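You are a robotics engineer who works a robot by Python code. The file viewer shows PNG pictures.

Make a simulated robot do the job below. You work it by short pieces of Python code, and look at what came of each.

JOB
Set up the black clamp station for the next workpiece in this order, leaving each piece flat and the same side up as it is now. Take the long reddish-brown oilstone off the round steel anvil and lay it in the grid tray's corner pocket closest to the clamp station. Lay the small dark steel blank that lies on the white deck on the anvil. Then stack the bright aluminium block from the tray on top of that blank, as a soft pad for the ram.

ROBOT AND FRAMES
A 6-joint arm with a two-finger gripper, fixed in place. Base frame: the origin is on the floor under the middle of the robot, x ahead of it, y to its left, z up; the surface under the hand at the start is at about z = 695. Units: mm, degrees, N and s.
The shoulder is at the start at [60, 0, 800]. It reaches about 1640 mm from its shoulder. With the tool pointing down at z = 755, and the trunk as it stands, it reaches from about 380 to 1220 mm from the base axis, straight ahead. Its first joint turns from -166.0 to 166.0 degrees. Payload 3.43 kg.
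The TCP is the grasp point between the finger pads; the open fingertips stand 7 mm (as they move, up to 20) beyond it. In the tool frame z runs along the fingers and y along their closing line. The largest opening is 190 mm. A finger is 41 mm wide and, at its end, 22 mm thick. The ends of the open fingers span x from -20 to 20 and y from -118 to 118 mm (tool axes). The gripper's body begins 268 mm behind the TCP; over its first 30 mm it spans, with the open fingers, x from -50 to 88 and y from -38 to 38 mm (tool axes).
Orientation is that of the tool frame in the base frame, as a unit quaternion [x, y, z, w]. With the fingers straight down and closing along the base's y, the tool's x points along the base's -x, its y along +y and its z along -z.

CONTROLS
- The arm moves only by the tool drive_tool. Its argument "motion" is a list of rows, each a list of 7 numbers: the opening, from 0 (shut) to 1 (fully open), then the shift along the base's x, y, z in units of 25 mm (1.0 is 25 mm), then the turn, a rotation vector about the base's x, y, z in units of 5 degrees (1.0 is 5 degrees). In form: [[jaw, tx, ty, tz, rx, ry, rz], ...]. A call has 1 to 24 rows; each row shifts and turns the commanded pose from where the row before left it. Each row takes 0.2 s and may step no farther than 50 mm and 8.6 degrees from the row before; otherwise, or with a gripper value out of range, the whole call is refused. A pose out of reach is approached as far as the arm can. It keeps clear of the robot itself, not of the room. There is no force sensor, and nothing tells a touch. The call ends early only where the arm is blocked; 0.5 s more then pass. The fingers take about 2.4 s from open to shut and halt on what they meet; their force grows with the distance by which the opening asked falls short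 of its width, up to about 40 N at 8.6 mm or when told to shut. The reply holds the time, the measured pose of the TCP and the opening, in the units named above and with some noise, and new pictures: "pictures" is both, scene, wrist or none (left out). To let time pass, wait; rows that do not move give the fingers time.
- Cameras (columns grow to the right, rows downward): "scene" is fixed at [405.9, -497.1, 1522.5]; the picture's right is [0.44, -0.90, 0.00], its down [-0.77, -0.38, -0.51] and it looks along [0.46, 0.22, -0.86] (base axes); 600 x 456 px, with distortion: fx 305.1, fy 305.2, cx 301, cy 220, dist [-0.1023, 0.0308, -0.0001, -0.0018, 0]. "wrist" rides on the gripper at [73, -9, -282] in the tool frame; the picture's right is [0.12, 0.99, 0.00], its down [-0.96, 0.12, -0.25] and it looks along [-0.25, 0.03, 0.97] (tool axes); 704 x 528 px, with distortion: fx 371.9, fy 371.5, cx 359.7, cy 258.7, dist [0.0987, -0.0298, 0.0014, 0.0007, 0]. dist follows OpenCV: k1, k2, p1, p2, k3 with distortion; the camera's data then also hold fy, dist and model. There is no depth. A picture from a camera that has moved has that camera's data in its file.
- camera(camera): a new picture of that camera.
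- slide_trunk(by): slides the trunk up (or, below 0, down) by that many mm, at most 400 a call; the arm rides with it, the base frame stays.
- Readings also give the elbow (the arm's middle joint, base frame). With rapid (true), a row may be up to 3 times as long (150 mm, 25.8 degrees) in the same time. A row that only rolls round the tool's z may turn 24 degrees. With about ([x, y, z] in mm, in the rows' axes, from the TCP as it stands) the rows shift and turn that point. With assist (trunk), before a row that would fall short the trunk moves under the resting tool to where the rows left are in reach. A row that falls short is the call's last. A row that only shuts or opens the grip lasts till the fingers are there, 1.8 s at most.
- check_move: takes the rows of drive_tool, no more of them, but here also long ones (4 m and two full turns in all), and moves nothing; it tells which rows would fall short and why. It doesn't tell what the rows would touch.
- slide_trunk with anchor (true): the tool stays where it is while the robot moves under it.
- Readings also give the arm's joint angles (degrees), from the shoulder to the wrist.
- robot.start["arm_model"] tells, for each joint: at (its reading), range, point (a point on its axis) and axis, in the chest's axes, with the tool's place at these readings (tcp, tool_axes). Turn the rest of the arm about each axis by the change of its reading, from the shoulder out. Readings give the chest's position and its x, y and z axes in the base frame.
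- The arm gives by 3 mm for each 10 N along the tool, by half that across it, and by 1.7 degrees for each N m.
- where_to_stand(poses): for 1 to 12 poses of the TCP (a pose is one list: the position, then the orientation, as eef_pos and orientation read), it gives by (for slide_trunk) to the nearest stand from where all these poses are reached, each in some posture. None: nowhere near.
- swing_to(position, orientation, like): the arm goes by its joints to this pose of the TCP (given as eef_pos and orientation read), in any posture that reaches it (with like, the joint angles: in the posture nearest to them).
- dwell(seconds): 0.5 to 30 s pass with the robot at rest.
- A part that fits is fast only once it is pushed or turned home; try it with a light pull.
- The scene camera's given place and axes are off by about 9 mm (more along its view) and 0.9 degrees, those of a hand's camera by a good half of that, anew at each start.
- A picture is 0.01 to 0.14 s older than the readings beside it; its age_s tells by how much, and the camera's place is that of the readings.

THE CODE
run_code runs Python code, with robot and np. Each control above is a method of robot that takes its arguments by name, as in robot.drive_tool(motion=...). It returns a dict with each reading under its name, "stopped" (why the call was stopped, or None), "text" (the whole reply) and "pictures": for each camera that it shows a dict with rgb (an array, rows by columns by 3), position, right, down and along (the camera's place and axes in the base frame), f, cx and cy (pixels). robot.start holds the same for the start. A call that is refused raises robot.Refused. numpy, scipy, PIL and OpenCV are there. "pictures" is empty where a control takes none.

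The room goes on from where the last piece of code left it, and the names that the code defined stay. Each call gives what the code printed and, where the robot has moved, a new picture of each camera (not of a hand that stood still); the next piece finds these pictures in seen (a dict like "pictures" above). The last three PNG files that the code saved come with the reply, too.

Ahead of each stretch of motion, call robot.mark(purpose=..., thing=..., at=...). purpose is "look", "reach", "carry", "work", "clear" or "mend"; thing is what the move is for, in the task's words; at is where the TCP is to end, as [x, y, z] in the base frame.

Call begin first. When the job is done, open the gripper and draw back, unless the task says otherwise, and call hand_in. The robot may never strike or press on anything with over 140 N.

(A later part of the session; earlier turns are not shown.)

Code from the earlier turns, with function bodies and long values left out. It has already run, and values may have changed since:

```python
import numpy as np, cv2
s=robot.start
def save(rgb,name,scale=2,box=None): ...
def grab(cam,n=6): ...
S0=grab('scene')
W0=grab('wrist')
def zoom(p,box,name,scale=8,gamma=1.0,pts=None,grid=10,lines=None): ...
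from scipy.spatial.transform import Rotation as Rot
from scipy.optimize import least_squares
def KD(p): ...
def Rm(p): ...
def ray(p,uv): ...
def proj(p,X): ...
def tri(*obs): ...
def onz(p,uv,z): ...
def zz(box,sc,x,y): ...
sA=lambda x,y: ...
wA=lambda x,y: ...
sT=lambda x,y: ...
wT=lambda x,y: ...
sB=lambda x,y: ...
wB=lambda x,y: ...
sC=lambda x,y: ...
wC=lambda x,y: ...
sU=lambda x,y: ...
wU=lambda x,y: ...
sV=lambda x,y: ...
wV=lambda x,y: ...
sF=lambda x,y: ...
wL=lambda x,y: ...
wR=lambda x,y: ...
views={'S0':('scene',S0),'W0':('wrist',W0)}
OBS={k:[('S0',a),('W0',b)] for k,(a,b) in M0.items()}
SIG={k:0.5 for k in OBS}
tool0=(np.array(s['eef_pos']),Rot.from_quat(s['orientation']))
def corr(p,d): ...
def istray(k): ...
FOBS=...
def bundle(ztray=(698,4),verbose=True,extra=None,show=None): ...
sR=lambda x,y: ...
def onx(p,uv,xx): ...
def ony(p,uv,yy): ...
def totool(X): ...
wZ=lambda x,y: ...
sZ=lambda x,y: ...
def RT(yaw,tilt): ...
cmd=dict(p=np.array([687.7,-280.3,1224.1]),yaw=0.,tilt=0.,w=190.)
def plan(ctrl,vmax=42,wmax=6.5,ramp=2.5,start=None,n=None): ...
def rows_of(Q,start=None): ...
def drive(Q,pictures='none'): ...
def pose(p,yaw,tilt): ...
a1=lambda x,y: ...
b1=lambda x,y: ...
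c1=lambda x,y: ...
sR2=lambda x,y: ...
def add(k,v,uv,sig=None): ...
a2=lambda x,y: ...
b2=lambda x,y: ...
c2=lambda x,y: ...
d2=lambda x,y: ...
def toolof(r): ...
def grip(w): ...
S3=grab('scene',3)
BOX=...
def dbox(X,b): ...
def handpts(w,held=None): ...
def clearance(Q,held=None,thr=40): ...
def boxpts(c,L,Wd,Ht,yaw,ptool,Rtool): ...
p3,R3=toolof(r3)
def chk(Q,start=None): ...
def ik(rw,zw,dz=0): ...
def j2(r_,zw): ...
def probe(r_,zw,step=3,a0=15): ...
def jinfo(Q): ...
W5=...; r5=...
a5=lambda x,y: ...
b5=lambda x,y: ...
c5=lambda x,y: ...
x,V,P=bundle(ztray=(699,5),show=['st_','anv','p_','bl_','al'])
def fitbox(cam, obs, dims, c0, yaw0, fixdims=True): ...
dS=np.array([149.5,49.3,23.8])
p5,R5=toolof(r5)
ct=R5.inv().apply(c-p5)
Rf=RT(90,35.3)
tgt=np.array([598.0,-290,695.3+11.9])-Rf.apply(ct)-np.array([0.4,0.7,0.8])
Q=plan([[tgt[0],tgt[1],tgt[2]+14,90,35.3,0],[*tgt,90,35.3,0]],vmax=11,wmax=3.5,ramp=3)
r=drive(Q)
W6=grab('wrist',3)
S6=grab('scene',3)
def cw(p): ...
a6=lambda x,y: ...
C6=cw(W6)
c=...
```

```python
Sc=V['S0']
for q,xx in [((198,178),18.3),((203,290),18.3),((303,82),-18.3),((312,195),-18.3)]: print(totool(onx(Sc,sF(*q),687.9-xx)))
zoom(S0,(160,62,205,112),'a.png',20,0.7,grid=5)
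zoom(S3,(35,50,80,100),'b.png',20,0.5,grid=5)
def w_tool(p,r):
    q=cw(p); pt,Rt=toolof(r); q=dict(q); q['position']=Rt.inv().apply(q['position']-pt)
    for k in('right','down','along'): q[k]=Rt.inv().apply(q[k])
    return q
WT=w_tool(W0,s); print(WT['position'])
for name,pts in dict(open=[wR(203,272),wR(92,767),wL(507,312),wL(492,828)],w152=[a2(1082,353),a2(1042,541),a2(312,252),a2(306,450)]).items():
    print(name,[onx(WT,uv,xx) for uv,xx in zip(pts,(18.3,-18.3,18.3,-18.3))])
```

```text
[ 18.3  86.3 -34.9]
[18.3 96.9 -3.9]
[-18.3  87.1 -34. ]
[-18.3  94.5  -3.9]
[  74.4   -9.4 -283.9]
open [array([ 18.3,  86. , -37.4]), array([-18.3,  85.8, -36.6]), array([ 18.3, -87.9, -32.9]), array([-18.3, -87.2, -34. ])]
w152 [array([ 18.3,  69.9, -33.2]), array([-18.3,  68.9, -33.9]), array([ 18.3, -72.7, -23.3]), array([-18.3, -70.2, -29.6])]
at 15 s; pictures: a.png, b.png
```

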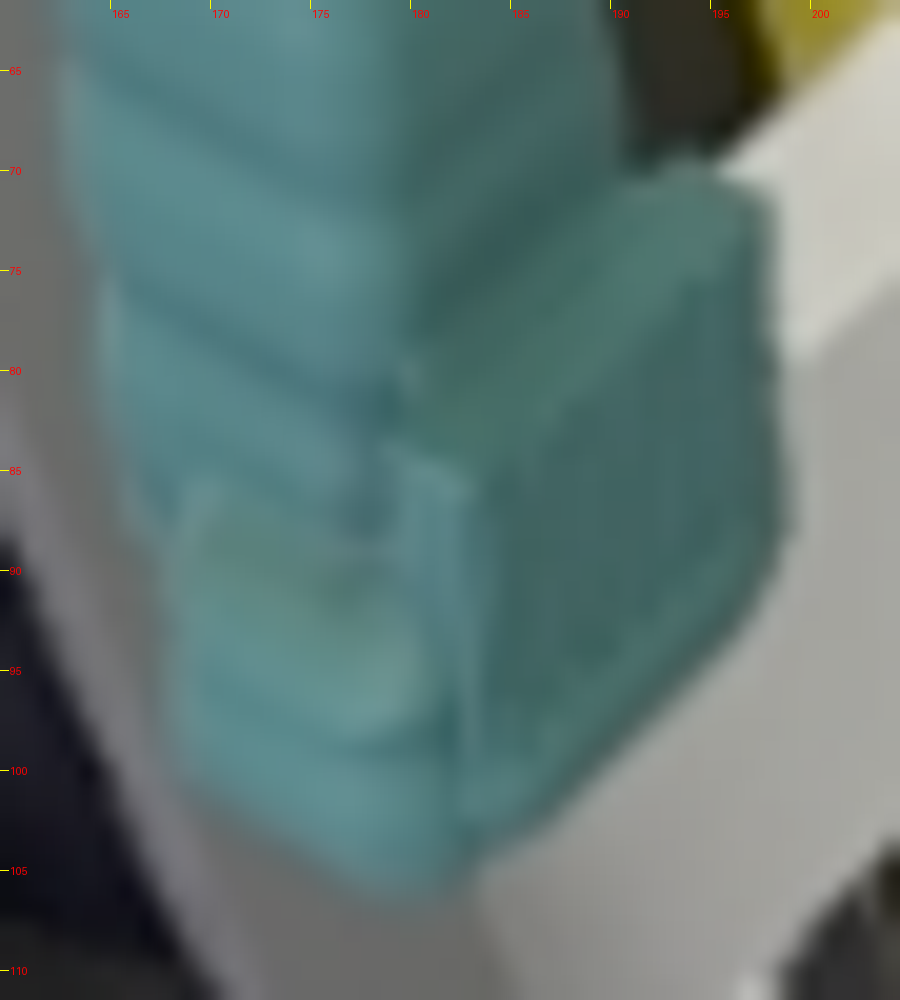

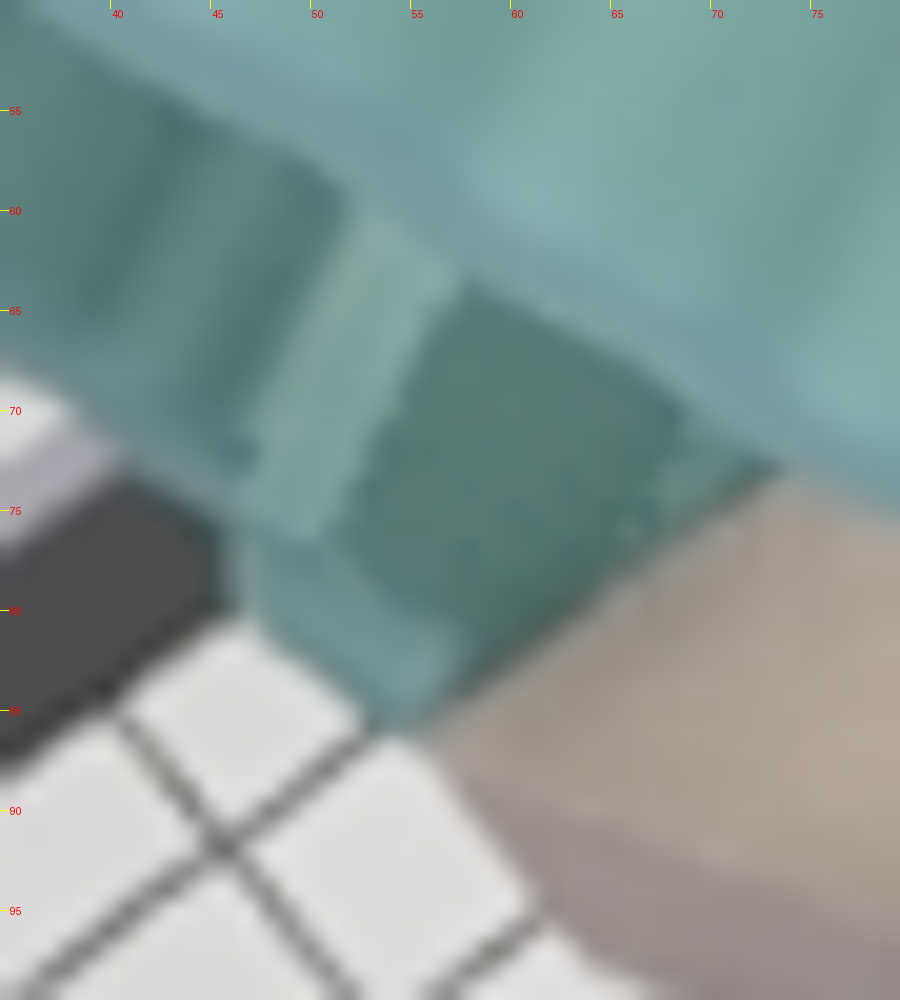

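```python
for uv in [(271,134),(400,183),(599,256),(270,82),(275,82),(326,45),(535,22),(595,35),(515,0)]: print(uv,onz(Sc,uv,913))
print('bar',tri((Sc,sZ(690,82)),(V['W0'],wZ(240,1010))))
for uv in [sZ(335,350),sZ(345,400),sZ(300,590),sZ(690,85),sZ(697,197)]: print(ony(Sc,uv,-85))
blc=np.mean([P[k] for k in('bl_top_near','bl_top_far','bl_top_near2','bl_top_far2')],0); dv=P['bl_top_near2']+P['bl_top_far2']-P['bl_top_near']-P['bl_top_far']; yb=np.degrees(np.arctan2(dv[1],dv[0])); print(blc,yb,np.linalg.norm(dv)/2)
st=dict(cmd); st['w']=176
pre=np.r_[blc[:2]+13*dv[:2]/np.linalg.norm(dv[:2]),939]+RT(yb,25).apply([0,0,-85]); print(pre)
Q=plan([[596.6,-305,830,90,33,176],[660,-400,1050,40,26,130],[960,-440,1100,-50,25,85],[*pre,yb,25,80]],vmax=47,wmax=8.2,ramp=2,start=st); print(len(Q)); print(Q); clearance(Q,None,90); print(chk(Q))
```

```text
(271, 134) [ 940.3 -161.1  913. ]
(400, 183) [ 931.2 -535.9  913. ]
(599, 256) [  940.  -1035.9   913. ]
(270, 82) [1148.   -45.7  913. ]
(275, 82) [1154.9  -60.3  913. ]
(326, 45) [1433.8 -123.3  913. ]
(535, 22) [2058.2 -850.5  913. ]
(595, 35) [ 2071.7 -1091.9   913. ]
(515, 0) [2236.1 -756.2  913. ]
bar (array([ 792.8, -220.8, 1305.9]), [40.7, 40.7])
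[ 811.3  -85.  1169.2]
[ 808.6  -85.  1148.3]
[ 752.3  -85.  1094.2]
[1098.8  -85.  1146.8]
[1097.   -85.  1089.7]
[1097.7 -499.5  936.2] -66.12106383270181 98.12491887104818
[1088.4 -478.5 1016. ]
23
[[ 596.9 -289.2  748.4   89.7   34.8  175.7]
 [ 599.8 -300.2  792.7   87.5   33.7  173.7]
 [ 605.2 -313.2  836.1   83.2   32.6  169.7]
 [ 613.  -327.9  878.7   77.1   31.4  164.1]
 [ 622.7 -343.9  919.5   69.4   30.1  157.1]
 [ 633.1 -358.8  954.4   61.6   29.   149.9]
 [ 646.8 -371.2  982.4   53.6   28.2  143.4]
 [ 663.5 -381.6 1005.    45.7   27.5  137.4]
 [ 682.6 -390.4 1023.3   37.7   26.9  131.9]
 [ 703.5 -397.9 1038.2   29.8   26.5  126.8]
 [ 725.9 -404.3 1050.2   21.8   26.1  122. ]
 [ 749.7 -409.9 1059.9   13.8   25.9  117.4]
 [ 774.5 -414.6 1067.5    5.9   25.7  113.1]
 [ 800.4 -418.7 1073.3   -2.1   25.5  109. ]
 [ 827.1 -422.4 1077.5  -10.1   25.4  105. ]
 [ 855.2 -426.5 1080.1  -18.    25.4  101.1]
 [ 884.9 -431.4 1080.7  -26.    25.3   97.2]
 [ 916.5 -437.  1078.7  -34.    25.2   93.4]
 [ 950.9 -443.8 1073.5  -42.    25.1   89.7]
 [ 988.8 -452.2 1063.8  -49.9   25.1   86.2]
 [1030.1 -462.3 1048.   -57.5   25.    83.1]
 [1069.6 -473.  1027.7  -63.6   25.    80.8]
 [1088.4 -478.5 1016.   -66.1   25.    80. ]]
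{('hand', 'tray'): (29.4, 0), ('arm', 'scenecam'): (6.6, 9), ('hand', 'scenecam'): (60.0, 9), ('arm', 'over'): (50.3, 19), ('arm', 'column'): (56.5, 22), ('arm', 'rails'): (63.4, 22), ('hand', 'post'): (51.7, 22), ('arm', 'post'): (46.7, 22), ('hand', 'deck'): (79.4, 22)}
every row is in reach
at 15 s; pictures: scene, wrist
```

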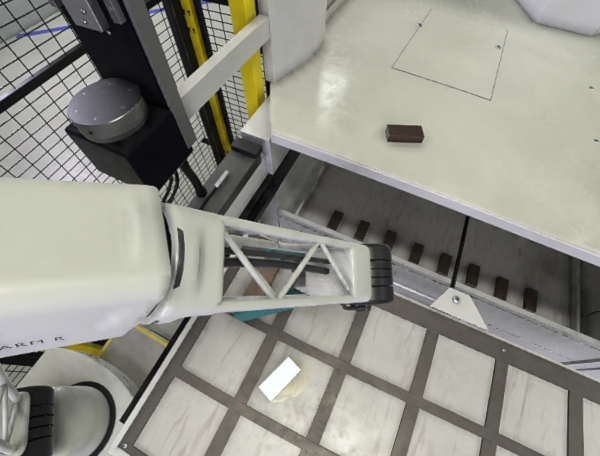

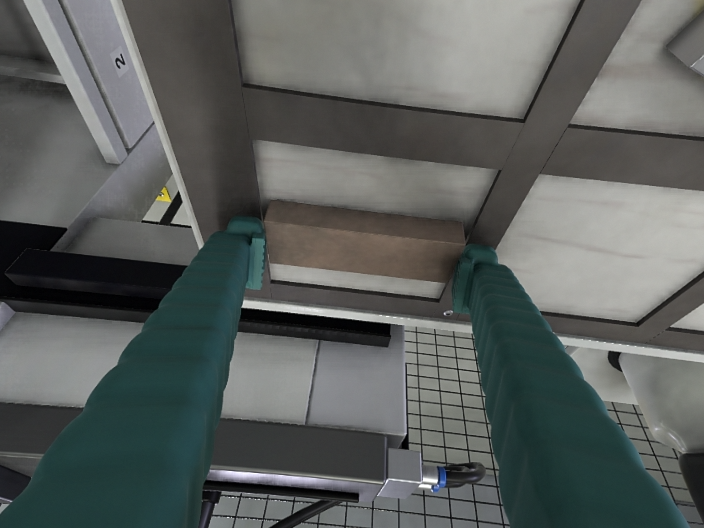

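```python
BOX['post']=(1140,1500,-150,0,914,1900)
Q=plan([[598,-298,830,88,31,176],[715,-365,1040,40,25,130],[975,-440,1100,-50,25,85],[*pre,yb,25,80]],vmax=47,wmax=8.2,ramp=2,start=st); print(len(Q)); clearance(Q,None,90); t=chk(Q); print(t)
if t.startswith('every') and len(Q)<=24:
    robot.mark(purpose='clear',thing='oilstone',at=[float(a) for a in Q[1,:3]])
    r=grip(176)
    W7=grab('wrist',1)
    if r['gripper_width']>168:
        robot.mark(purpose='reach',thing='steel blank',at=[1103,-511,939])
        r=drive(Q); r8=r
        W8=grab('wrist',3); S8=grab('scene',3)
        zoom(W7,(235,150,495,320),'a.png',4,0.6,grid=10)
        zoom(W8,(270,120,460,330),'b.png',6,0.7,grid=10)
        zoom(S8,(190,220,330,350),'c.png',7,1)
```

```text
22
{('hand', 'tray'): (30.4, 0), ('arm', 'scenecam'): (39.8, 8), ('arm', 'over'): (49.5, 18), ('arm', 'column'): (56.5, 21), ('arm', 'rails'): (63.4, 21), ('hand', 'deck'): (79.4, 21)}
every row is in reach
t 15.9 pos [596.6, -283.6, 725.9] err [ 0.   0.9 -0.2] rot err [0.01, 0.23, 0.07] w 176.3 J [44.2, 27.3, 0.0, 109.8, 25.8, 71.2, -148.8] elbow [324.8, -257.5, 1406.9] trunk [-175.0, 65.0] stopped None
t 20.8 pos [1088.7, -478.7, 1016.8] err [ 0.3 -0.2  0.8] rot err [0.21, 0.04, -0.14] w 80.5 J [18.4, 41.5, 0.0, 43.1, -18.6, 78.7, 49.0] elbow [538.7, -161.8, 1296.8] trunk [-175.0, 65.0] stopped None
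at 21 s; pictures: scene, wrist, a.png, b.png, c.png
```

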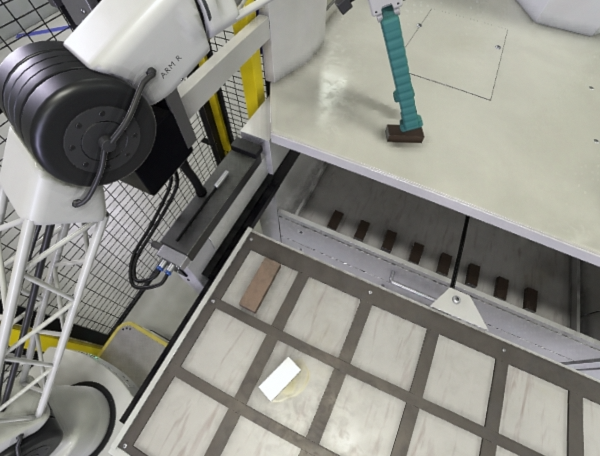

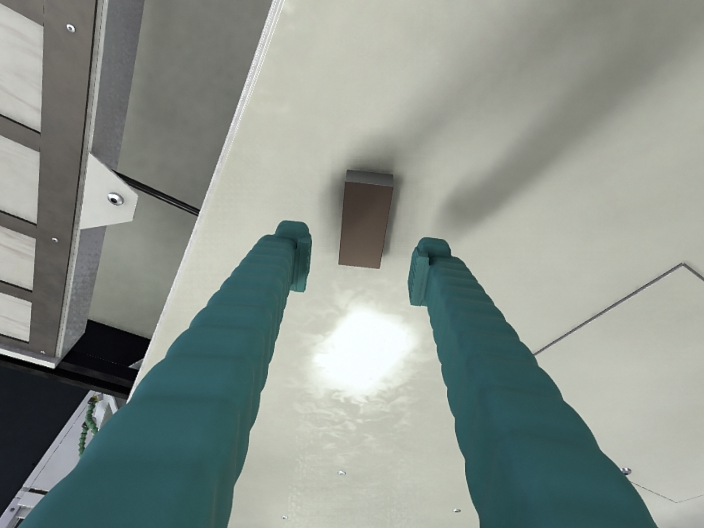

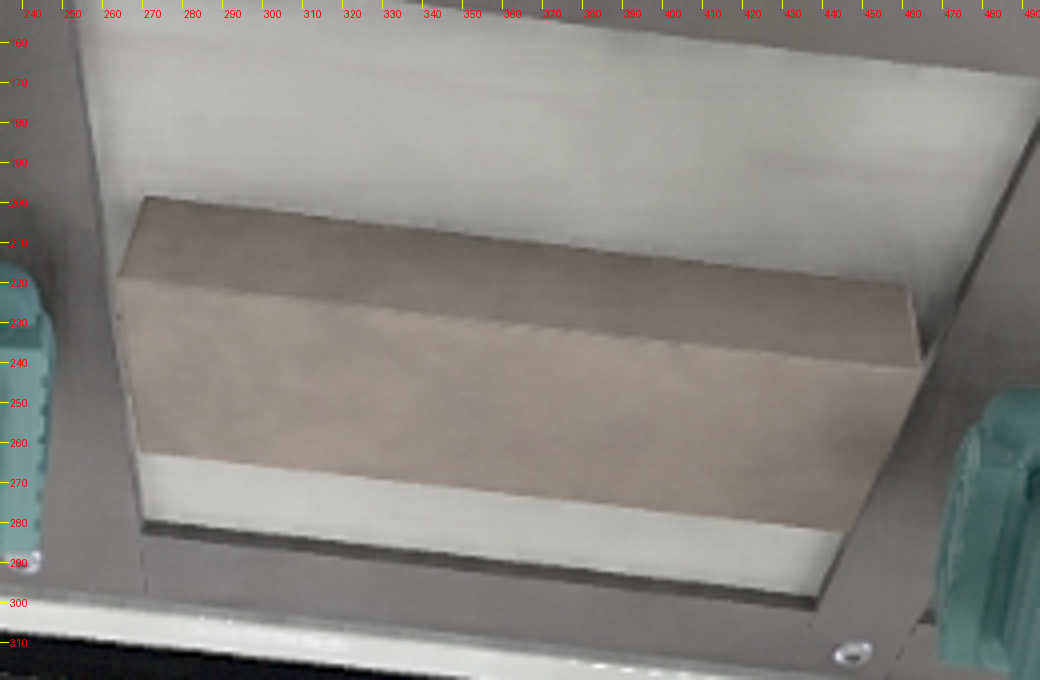

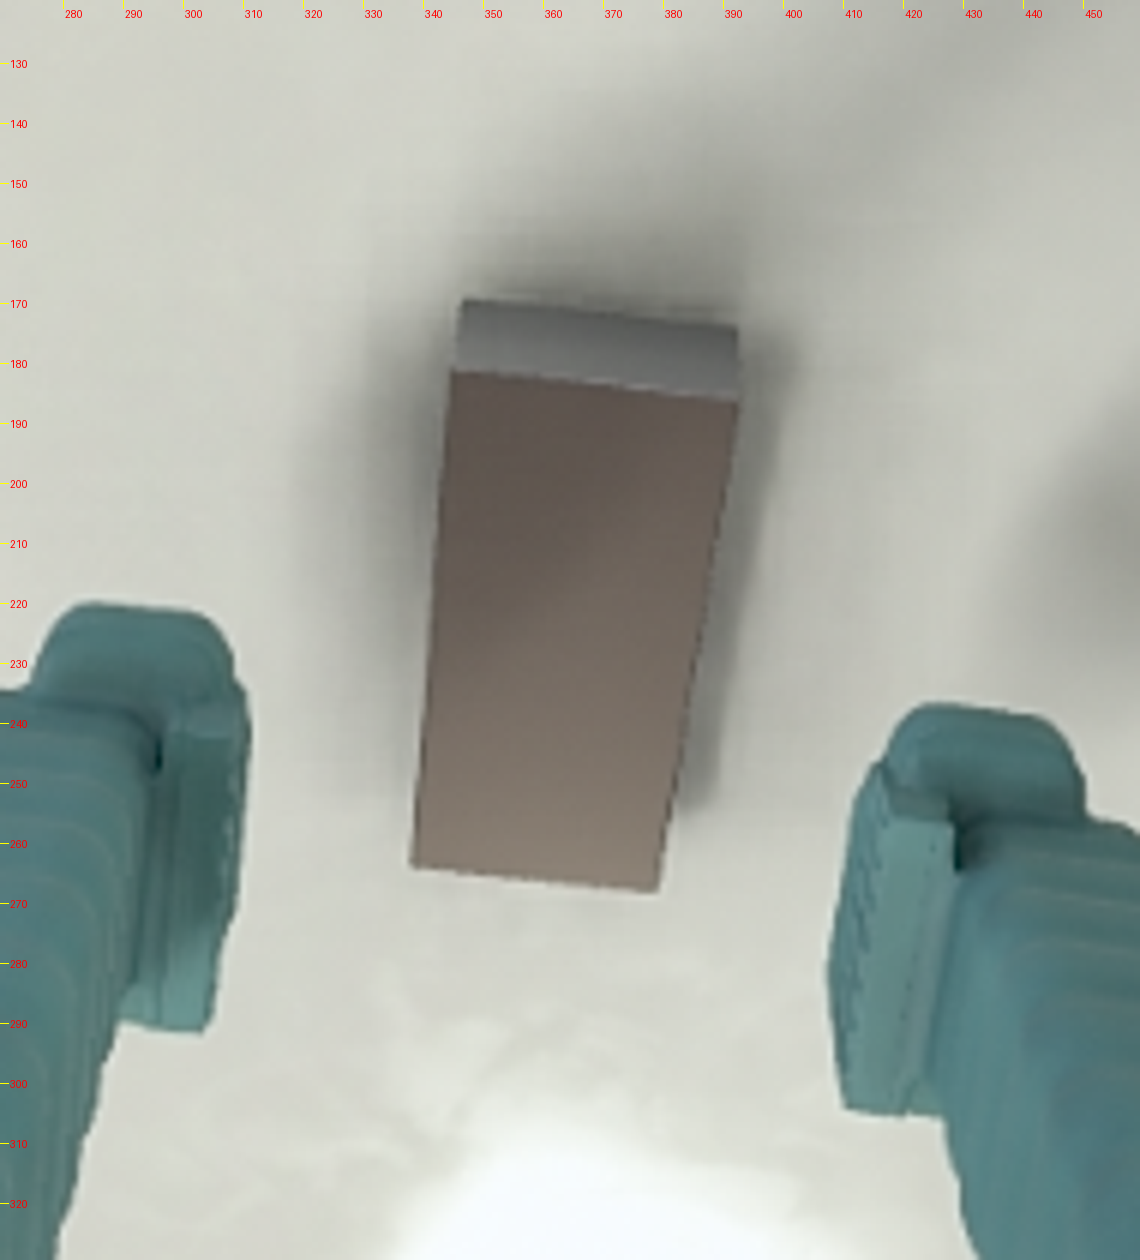

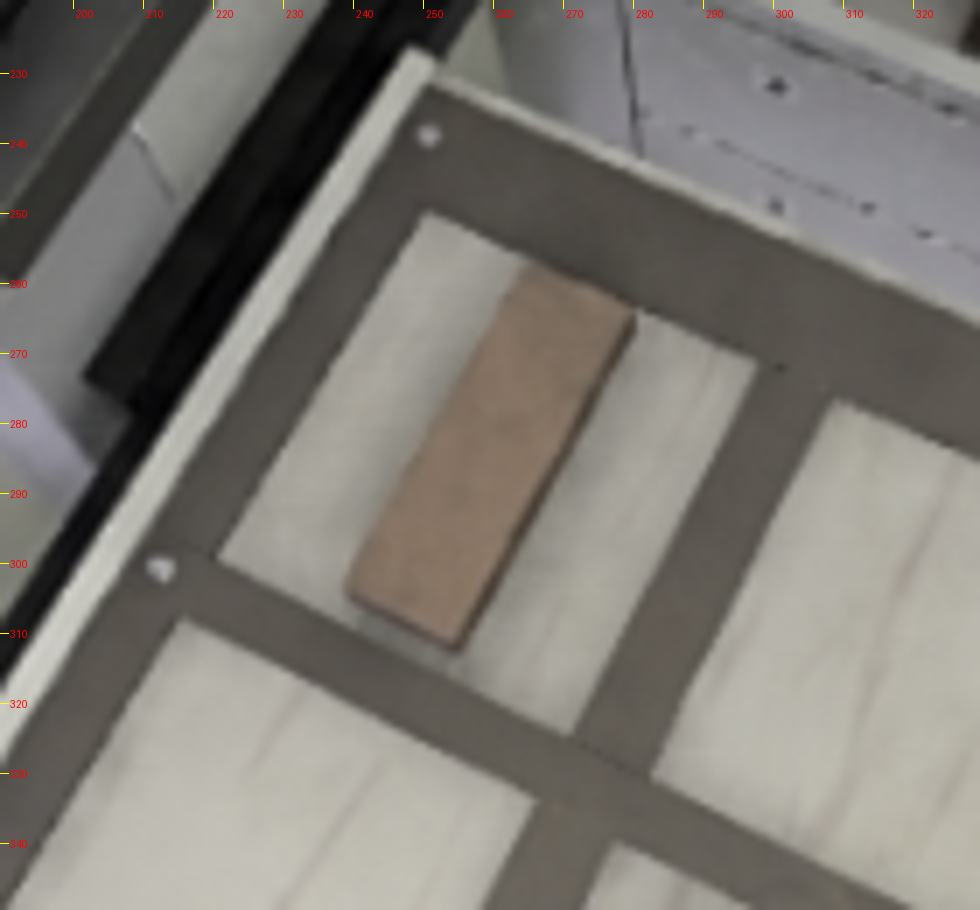

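```python
views['W8']=('wrist',W8)
b8=lambda x,y:zz((270,120),6,x,y)
for k,q in dict(bl_top_near=(450,371),bl_top_far=(740,402),bl_bot_near=(461,298),bl_bot_far=(739,326),bl_top_near2=(410,866),bl_top_far2=(659,892)).items(): add(k,'W8',b8(*q),0.4)
zoom(W8,(0,0,150,370),'a.png',4,0.8,grid=10,pts=proj(cw(W8),[P[k] for k in('screw1','screw3','screw4','tabs','tab1','tab2','tab3','q_b','r_a','r_b','s_a','q_a')]))
x,V,P=bundle(ztray=(699,5),show=['anv','bl_','al'])
```

```text
cost 40.63851686786279 206
[3.9, 3.03, -3.9, -0.67, 0.68, 0.45, -1.17, -0.57, -1.23, 0.34, 0.05, -0.12, 700.21, 18.2, 86.36, -35.95]
[1.55, 1.89, 1.61, 0.12, 0.11, 0.1, 0.64, 1.02, 1.48, 0.08, 0.06, 0.1, 1.75, 0.54, 0.82, 2.51]
anv_hole [ 615.8  -19.1 1181.7] [0.8 0.6 1.5] [0.3, 0.3, 0.4]
bl_top_near [1058.7 -462.1  935.1] [0.8 0.9 2.2] [0.3, 0.4, 0.5, 0.2]
bl_top_far [1098.7 -444.1  934.8] [1.  0.9 2.3] [0.1, 0.1, 0.2, 0.1]
bl_bot_near [1058.2 -462.   910.9] [0.8 0.9 2.2] [0.3, 0.1, 0.2, 0.1]
bl_bot_far [1098.6 -443.6  910.4] [1.  0.9 2.3] [0.3, 0.3, 0.1, 0.1]
al1 [ 464.1 -444.4  718.9] [1.1 0.8 2.4] [0.2, 0.2, 0.0]
al2 [ 450.  -485.6  718.6] [1.1 1.2 4.2] [0.2, 0.1]
al3 [ 356.5 -451.7  723.1] [1.4 1.2 4.1] [0.2, 0.1]
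al4 [ 371.3 -410.8  720.1] [1.4 1.1 4.2] [0.0, 0.0]
anv_side [ 593.3  -15.  1166.4] [1.  0.8 1.8] [0.1, 0.2]
anv_hole2 [ 615.1   28.7 1182.6] [3.8 1.  6.3] [0.1, 0.2]
bl_top_near2 [1098.7 -551.4  935.1] [1.  1.2 2.2] [0.0, 0.1, 0.0]
bl_top_far2 [1139.9 -533.8  934.1] [1.2 1.3 2.3] [0.3, 0.1, 0.2]
bl_bot_near2 [1099.3 -551.7  911.1] [2.3 1.8 2.8] [0.0, 0.0]
al1b [ 464.8 -444.4  696.3] [1.5 0.8 3.2] [0.1, 0.2]
at 21 s; pictures: a.png
```

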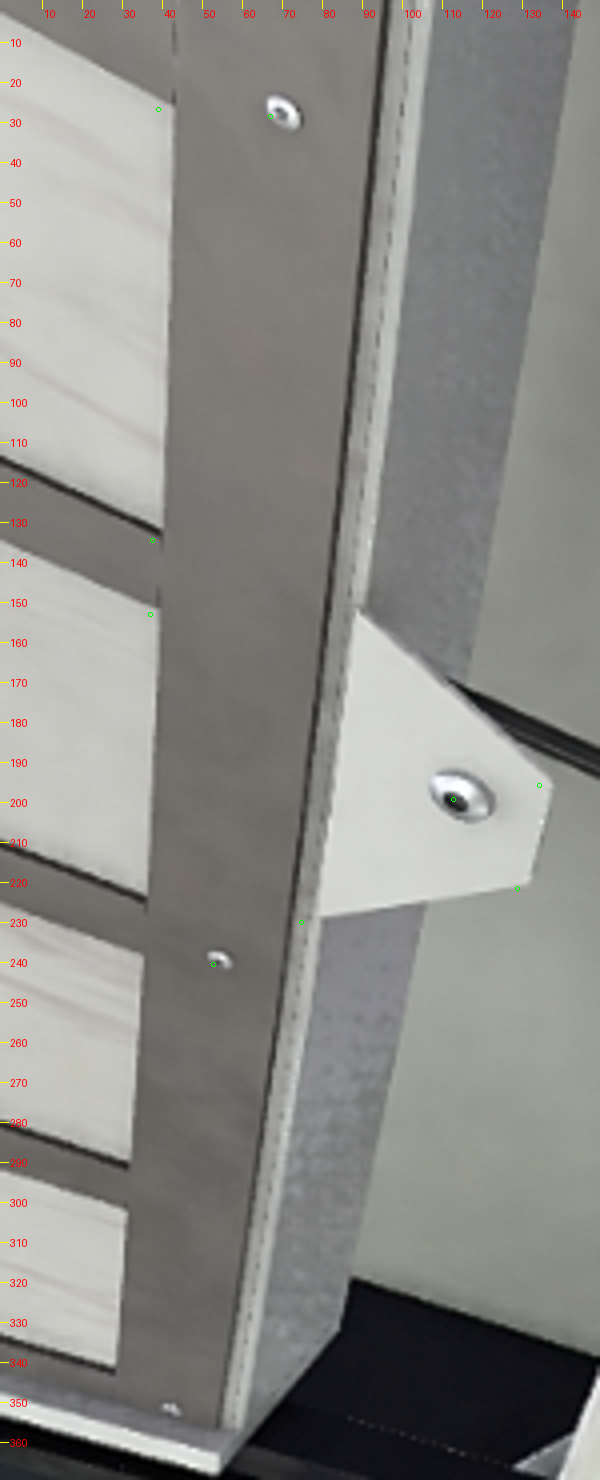

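```python
a8=lambda x,y:zz((0,0),4,x,y)
for k,q in dict(screw3=(283,112),screw4=(219,959),tabs=(461,796),tab1=(553,779),tab2=(529,882),tab3=(316,919),r_a=(176,106),r_b=(162,537),s_a=(160,610),s_b=(147,907)).items(): add(k,'W8',a8(*q))
def bundle(ztray=(699,4),verbose=True,extra=None,show=None):
    from scipy.sparse import lil_matrix
    names=list(OBS); X0=[P[k] if k in P else tri(*[(views[v][1],uv) for v,uv in OBS[k]])[0] for k in names]
    vn=[v for v in views if views[v][0]=='wrist']
    def unpack(x):
        V={}
        for v,(c,p) in views.items():
            V[v]=corr(p,x[0:6]) if c=='scene' else corr(corr(p,x[6:12]),x[16+6*vn.index(v):22+6*vn.index(v)])
        return V,dict(zip(names,x[16+6*len(vn):].reshape(-1,3)))
    byv={v:[(i,uv,SIG.get(k,0.5)) for i,k in enumerate(names) for vv,uv in OBS[k] if vv==v] for v in views}
    def res(x):
        V,P=unpack(x); PP=x[16+6*len(vn):].reshape(-1,3)
        r=[x[0:3]/[4,4,8],x[3:6]/0.55,x[6:9]/[2.5,2.5,4],x[9:12]/0.33]
        for i in range(len(vn)): r.append(x[16+6*i:22+6*i]/[.6,.6,.5,.1,.1,.1])
        for v,L in byv.items():
            if L: r.append(((proj(V[v],PP[[l[0] for l in L]])-np.array([l[1] for l in L]))/np.array([l[2] for l in L])[:,None]).ravel())
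        r.append([(P[k][2]-x[12])/0.5 for k in names if istray(k)])
        r.append([(x[12]-ztray[0])/ztray[1],(x[14]-90)/6])
        for v,(sx,sy),uv in FOBS:
            r.append((proj(V[v],tool0[0]+tool0[1].apply([sx*x[13],sy*x[14],x[15]]))[0]-uv)/1.2)
        if extra: r.append(extra(V,P))
        return np.concatenate([np.ravel(a) for a in r])
    x0=np.concatenate([x[:16],np.zeros(6*len(vn)),np.ravel(X0)])
    so=least_squares(res,x0,loss='soft_l1',f_scale=2,x_scale='jac',max_nfev=15)
    V_,P_=unpack(so.x)
    cov=np.linalg.inv(so.jac.T@so.jac); sd=np.sqrt(np.diag(cov))
    if verbose:
        print('cost',so.cost,len(so.fun)-len(x0)); print(np.round(so.x[:16],2).tolist()); print(np.round(sd[:16],2).tolist())
        for i,v in enumerate(vn): print(v,np.round(so.x[16+6*i:22+6*i],2).tolist())
        for i,k in enumerate(names):
            if show is None or any(k.startswith(a) for a in show):
                print(k,P_[k],sd[16+6*len(vn):].reshape(-1,3)[i],[round(float(np.linalg.norm(proj(V_[v],P_[k])[0]-uv)),1) for v,uv in OBS[k]])
    return so.x,V_,P_
x,V,P=bundle(show=['anv','bl_','al','st_bot','p_'])
```

```text
cost 42.864229235884515 226
[3.57, 2.27, -4.86, -0.72, 0.69, 0.38, -0.83, -0.64, -2.16, 0.31, 0.01, -0.15, 700.13, 18.24, 86.56, -36.25]
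[1.52, 1.78, 1.8, 0.11, 0.11, 0.11, 0.68, 1.05, 1.65, 0.09, 0.08, 0.12, 1.92, 0.44, 0.73, 2.43]
W0 [0.28, 0.1, 0.06, 0.04, 0.01, -0.05]
W1 [0.02, 0.17, 0.15, 0.02, 0.03, -0.05]
W2 [0.1, -0.75, -0.27, -0.01, 0.1, 0.06]
W5 [-0.13, -0.03, 0.19, -0.02, -0.05, 0.06]
W8 [-0.32, 0.37, -0.16, -0.0, -0.09, -0.03]
st_bot_near [ 629.   -69.4 1182.7] [0.8 0.6 1.7] [0.5, 0.2, 0.5, 0.3]
st_bot_far [ 678.2  -69.8 1183.1] [1.  1.5 2.5] [0.0, 0.0]
anv_hole [ 615.3  -18.8 1182.1] [0.9 0.7 1.7] [0.3, 0.4, 0.4]
p_a [ 681.1 -210.9  700.1] [1.  0.8 2. ] [0.2, 0.4, 0.4, 0.1]
p_b [ 681.1 -367.8  700.4] [0.8 0.7 2. ] [0.2, 0.7, 0.7, 0.5, 0.3]
p_c [ 515.  -368.1  700.1] [0.9 0.9 2. ] [0.7, 0.2, 0.3, 0.2]
p_d [ 515.4 -210.9  700.1] [1. 1. 2.] [0.2, 0.3, 0.5, 0.3]
bl_top_near [1058.1 -461.7  936.5] [0.9 1.  2.2] [0.2, 0.4, 0.6, 0.2]
bl_top_far [1098.  -443.7  936.2] [1.1 1.  2.3] [0.1, 0.2, 0.1, 0.0]
bl_bot_near [1057.5 -461.6  912.3] [0.9 1.  2.2] [0.2, 0.1, 0.2, 0.1]
bl_bot_far [1097.9 -443.2  911.8] [1.1 1.  2.3] [0.2, 0.2, 0.1, 0.1]
al1 [ 463.8 -444.8  719.1] [1.2 0.9 2.5] [0.2, 0.2, 0.0]
al2 [ 449.7 -486.1  718.7] [1.2 1.3 4.3] [0.2, 0.1]
al3 [ 356.1 -452.3  723.2] [1.5 1.3 4.2] [0.1, 0.1]
al4 [ 370.9 -411.3  720.2] [1.4 1.3 4.3] [0.0, 0.0]
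st_bot_nearL [ 628.4   79.6 1184.1] [1.3 0.9 2. ] [0.5, 0.5, 0.1]
anv_side [ 592.8  -14.7 1166.9] [1.1 0.8 2. ] [0.1, 0.2]
anv_hole2 [ 614.5   29.  1183.2] [3.9 1.1 6.4] [0.1, 0.2]
bl_top_near2 [1098.1 -551.   936.4] [1.1 1.3 2.3] [0.0, 0.2, 0.1]
bl_top_far2 [1139.1 -533.3  935.5] [1.3 1.4 2.4] [0.3, 0.1, 0.2]
bl_bot_near2 [1099.  -551.5  912.1] [2.4 1.8 2.8] [0.0, 0.0]
al1b [ 464.6 -444.8  696.6] [1.5 1.  3.3] [0.1, 0.2]
at 21 s; pictures: none, as the robot has not moved
```

```python
ks=('bl_top_near','bl_top_far','bl_top_near2','bl_top_far2')
blc=np.mean([P[k] for k in ks],0); dv=P[ks[2]]+P[ks[3]]-P[ks[0]]-P[ks[1]]; yb=np.degrees(np.arctan2(dv[1],dv[0])); ub=dv[:2]/np.linalg.norm(dv[:2])
g=np.r_[blc[:2]+11*ub,940.2]; print(blc,yb,g)
Q=plan([[*(g+RT(yb,25).apply([0,0,-35])),yb,25,76],[*g,yb,25,72]],vmax=22,ramp=2.5); print(Q); print(chk(Q))
robot.mark(purpose='reach',thing='steel blank',at=[float(a) for a in g])
r=drive(Q); r9=r
W9=grab('wrist',2); S9=grab('scene',3)
zoom(W9,(270,140,460,330),'a.png',6,0.7,grid=10)
zoom(S9,(370,90,440,160),'b.png',12,0.7)
```

```text
[1098.3 -497.4  936.2] -65.6349775555582 [1102.9 -507.4  940.2]
[[1089.8 -481.  1009.1  -66.    25.    79.4]
 [1092.4 -485.9  995.2  -65.9   25.    78. ]
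 [1095.7 -492.4  977.9  -65.8   25.    76.3]
 [1098.9 -499.   960.7  -65.7   25.    74.4]
 [1101.6 -504.6  947.   -65.6   25.    72.8]
 [1102.9 -507.4  940.2  -65.6   25.    72. ]]
every row is in reach
t 22.5 pos [1102.5, -506.8, 939.3] err [-0.4  0.6 -0.9] rot err [0.03, 0.35, -0.19] w 72.9 J [19.6, 43.3, 0.0, 48.2, -18.8, 71.9, 49.4] elbow [550.4, -171.9, 1284.4] trunk [-175.0, 65.0] stopped None
at 22 s; pictures: scene, wrist, a.png, b.png
```

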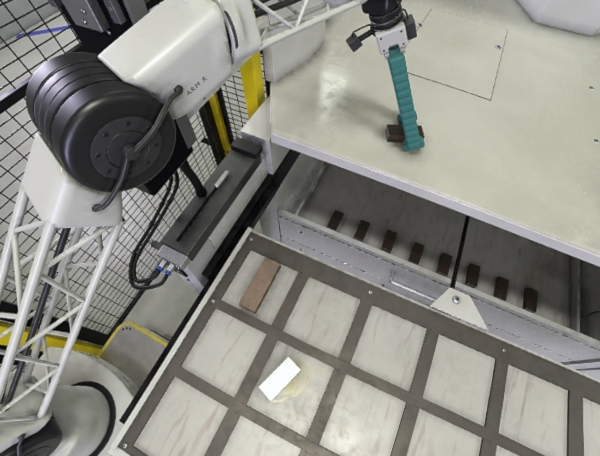

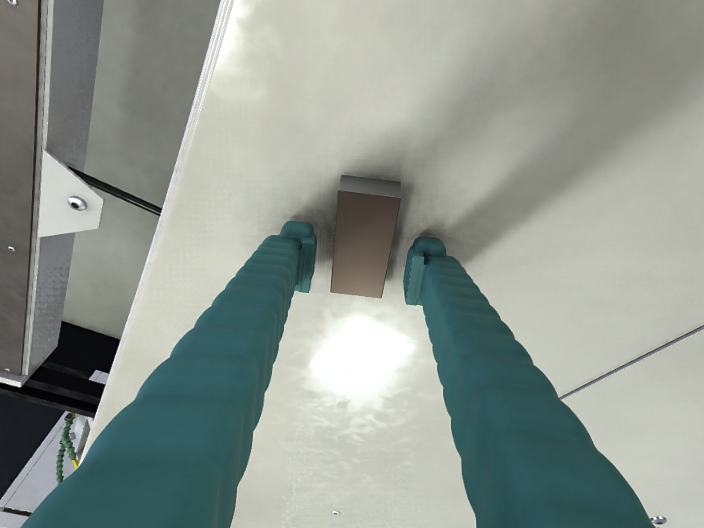

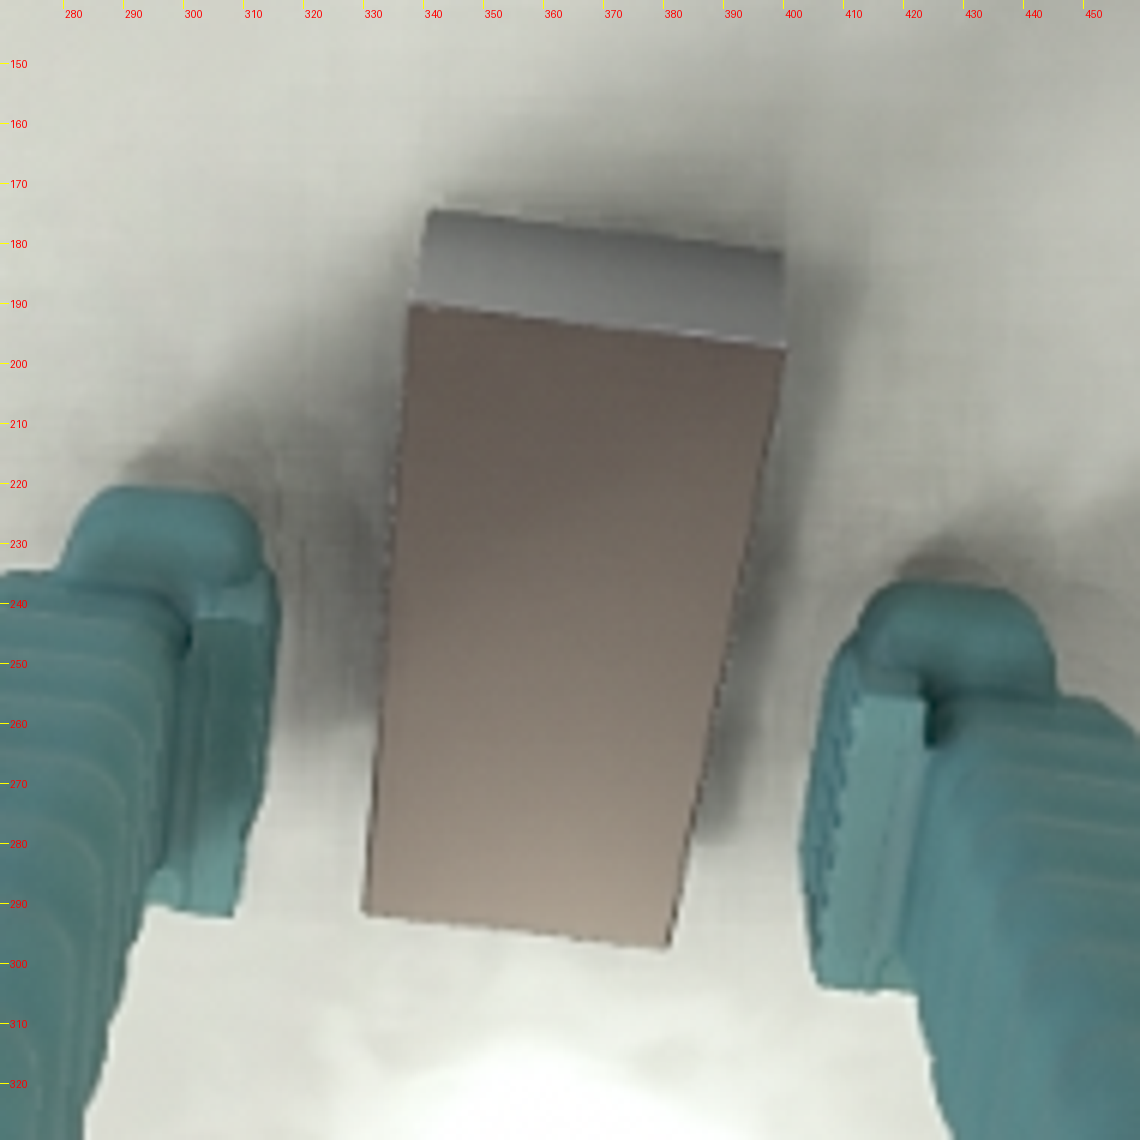

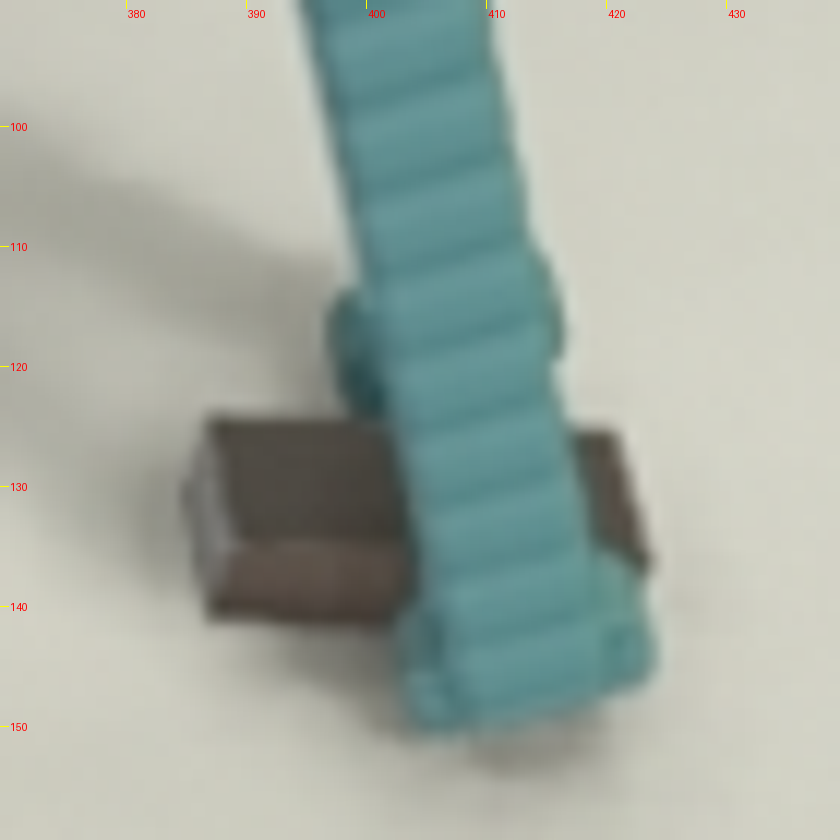

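```python
r=grip(0); r10=r
W10=grab('wrist',2)
zoom(W10,(300,160,430,320),'a.png',6,0.7,grid=10)
if 36<r['gripper_width']<50:
    robot.mark(purpose='carry',thing='steel blank',at=[666,5,1210])
    Q=plan([[g[0],g[1],965,yb,25,0],[g[0]-10,g[1]+3,990,yb,25,0]],vmax=16)
    r=drive(Q); r11=r
    W11=grab('wrist',2); S11=grab('scene',3)
    zoom(W11,(300,160,430,320),'b.png',6,0.7,grid=10)
    zoom(S11,(370,80,440,160),'c.png',10,0.7)
```

```text
t 23.8 pos [1104.5, -508.8, 940.6] err [ 1.6 -1.4  0.4] rot err [0.09, 0.04, -0.12] w 45.2 J [19.8, 43.1, 0.0, 48.5, -18.5, 71.5, 49.3] elbow [547.2, -177.3, 1284.2] trunk [-175.0, 65.0] stopped None
t 25.1 pos [1094.3, -503.9, 989.8] err [ 1.4  0.5 -0.2] rot err [0.03, -0.05, -0.1] w 45.2 J [19.7, 42.3, 0.0, 44.6, -18.2, 75.9, 47.9] elbow [538.5, -170.8, 1293.3] trunk [-175.0, 65.0] stopped None
at 25 s; pictures: scene, wrist, a.png, b.png, c.png
```

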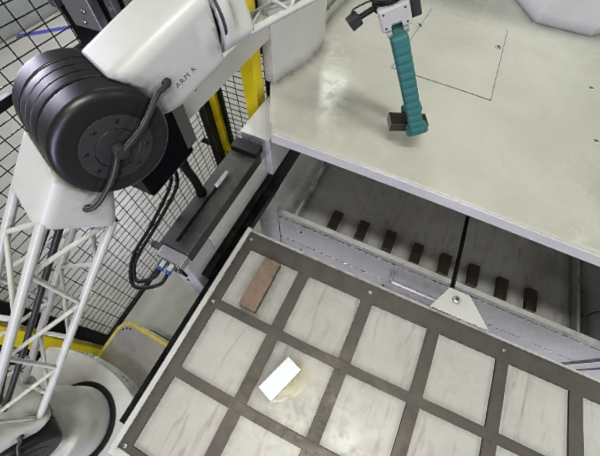

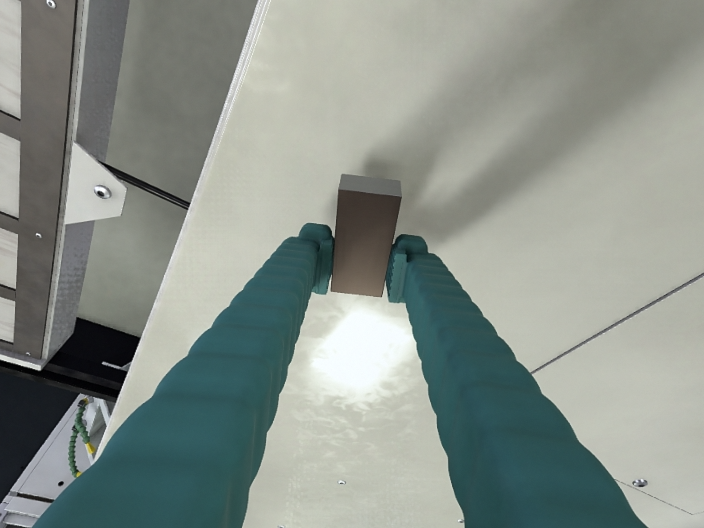

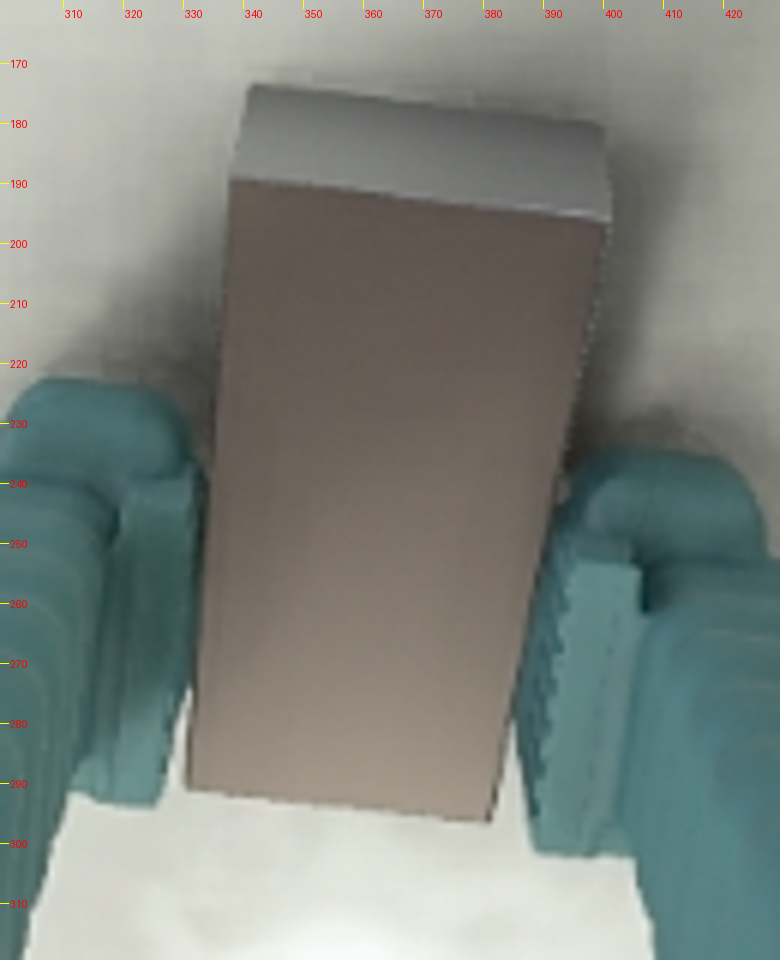

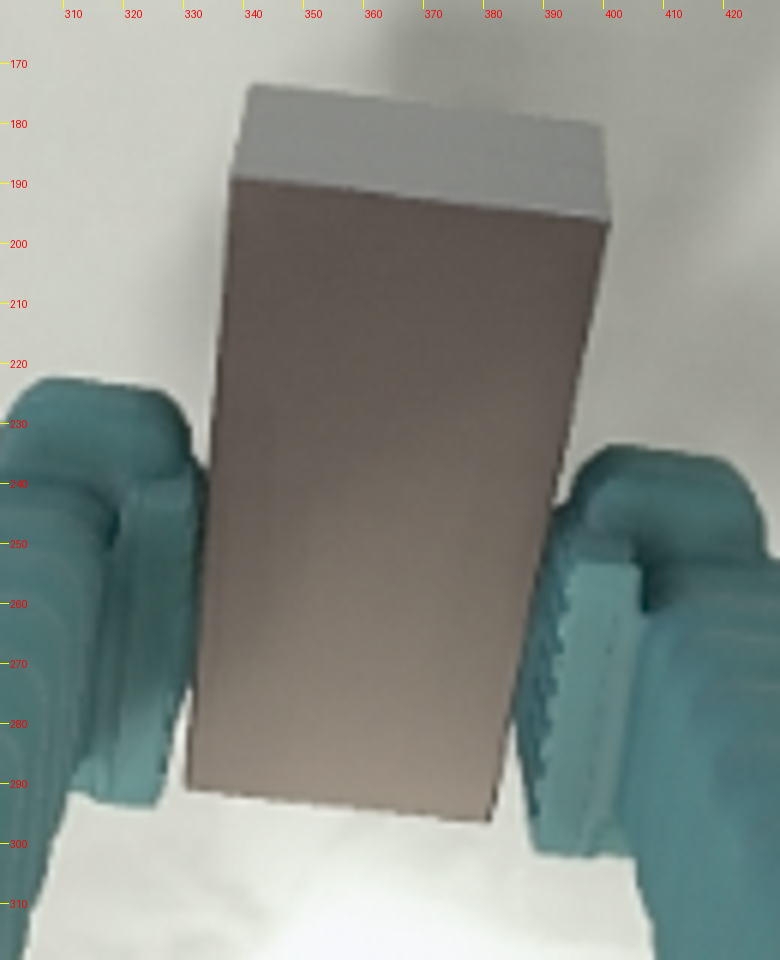

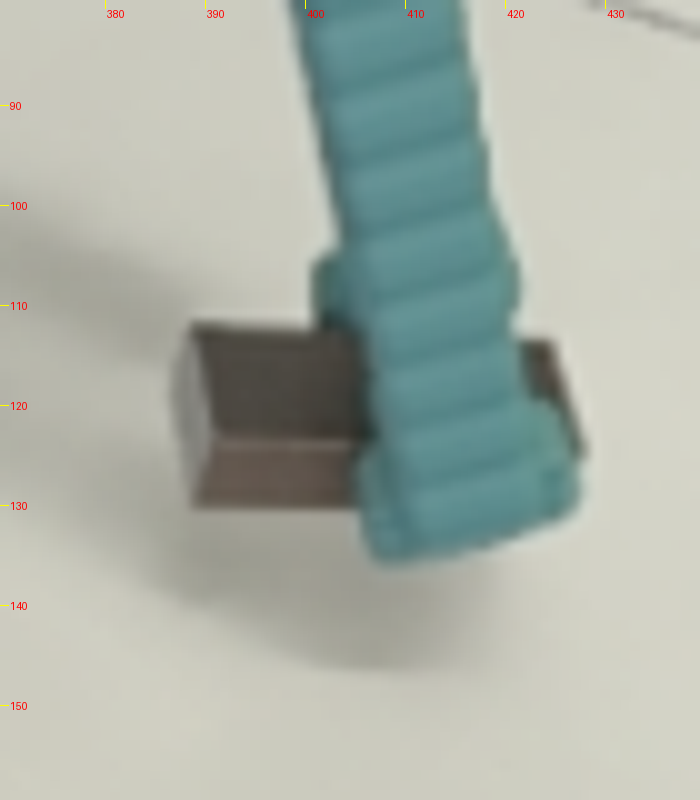

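```python
p10,R10=toolof(r10)
heldB=(45,boxpts(np.r_[blc[:2],924.2],98,44,24,yb,p10,R10))
Q=plan([[930,-470,1150,-52,25,0],[610,-290,1310,-25,25,0],[575,-30,1320,0,25,0],[632,5,1262,0,25,0]],vmax=43,wmax=6.5,ramp=3); print(len(Q)); print(Q); print([(a,float(b)) for a,b in jinfo(Q)]); clearance(Q,heldB,80); print(chk(Q))
```

```text
24
[[1083.  -502.3  999.7  -64.8   25.     0. ]
 [1063.  -497.7 1018.7  -63.1   25.     0. ]
 [1032.6 -489.8 1046.6  -60.6   25.     0. ]
 [1001.7 -480.7 1073.5  -58.    25.     0. ]
 [ 970.3 -470.5 1099.4  -55.4   25.     0. ]
 [ 938.4 -459.  1124.3  -52.7   25.     0. ]
 [ 906.1 -446.3 1147.9  -50.    25.     0. ]
 [ 873.4 -432.2 1170.2  -47.2   25.     0. ]
 [ 840.4 -416.8 1191.   -44.4   25.     0. ]
 [ 807.1 -400.1 1210.4  -41.6   25.     0. ]
 [ 773.6 -382.  1228.2  -38.8   25.     0. ]
 [ 740.5 -362.3 1244.7  -35.9   25.     0. ]
 [ 708.6 -340.  1260.6  -32.8   25.     0. ]
 [ 678.4 -314.9 1275.4  -29.5   25.     0. ]
 [ 650.8 -286.2 1288.8  -26.    25.     0. ]
 [ 626.8 -253.7 1300.2  -22.2   25.     0. ]
 [ 607.9 -217.3 1308.8  -18.3   25.     0. ]
 [ 595.6 -177.6 1314.   -14.2   25.     0. ]
 [ 589.8 -136.  1315.4  -10.2   25.     0. ]
 [ 588.6  -94.2 1312.8   -6.4   25.     0. ]
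 [ 593.7  -53.5 1304.2   -3.1   25.     0. ]
 [ 608.2  -18.4 1287.    -0.8   25.     0. ]
 [ 623.3   -1.3 1271.    -0.1   25.     0. ]
 [ 632.     5.  1262.     0.    25.     0. ]]
[(20, 44.0), (20, 41.4), (21, 37.5), (21, 33.8), (22, 30.3), (22, 26.8), (23, 23.4), (24, 20.1), (24, 16.9), (25, 13.7), (25, 10.5), (26, 7.4), (26, 4.4), (26, 1.5), (26, -1.2), (25, -3.7), (23, -5.9), (20, -7.7), (16, -9.0), (12, -9.9), (7, -10.2), (2, -9.8), (0, -9.0), (-1, -8.5)]
{('hand', 'deck'): (61.6, 0), ('arm', 'column'): (74.5, 0), ('held', 'deck'): (57.1, 0), ('arm', 'over'): (48.4, 23), ('hand', 'over'): (20.9, 23), ('hand', 'ram'): (41.8, 23), ('held', 'rails'): (54.8, 23), ('held', 'ram'): (31.1, 23), ('hand', 'anvil'): (54.9, 23), ('hand', 'rails'): (61.5, 23), ('held', 'anvil'): (50.5, 23), ('held', 'column'): (48.8, 23), ('hand', 'column'): (59.6, 23)}
every row is in reach
at 25 s; pictures: scene, wrist
```

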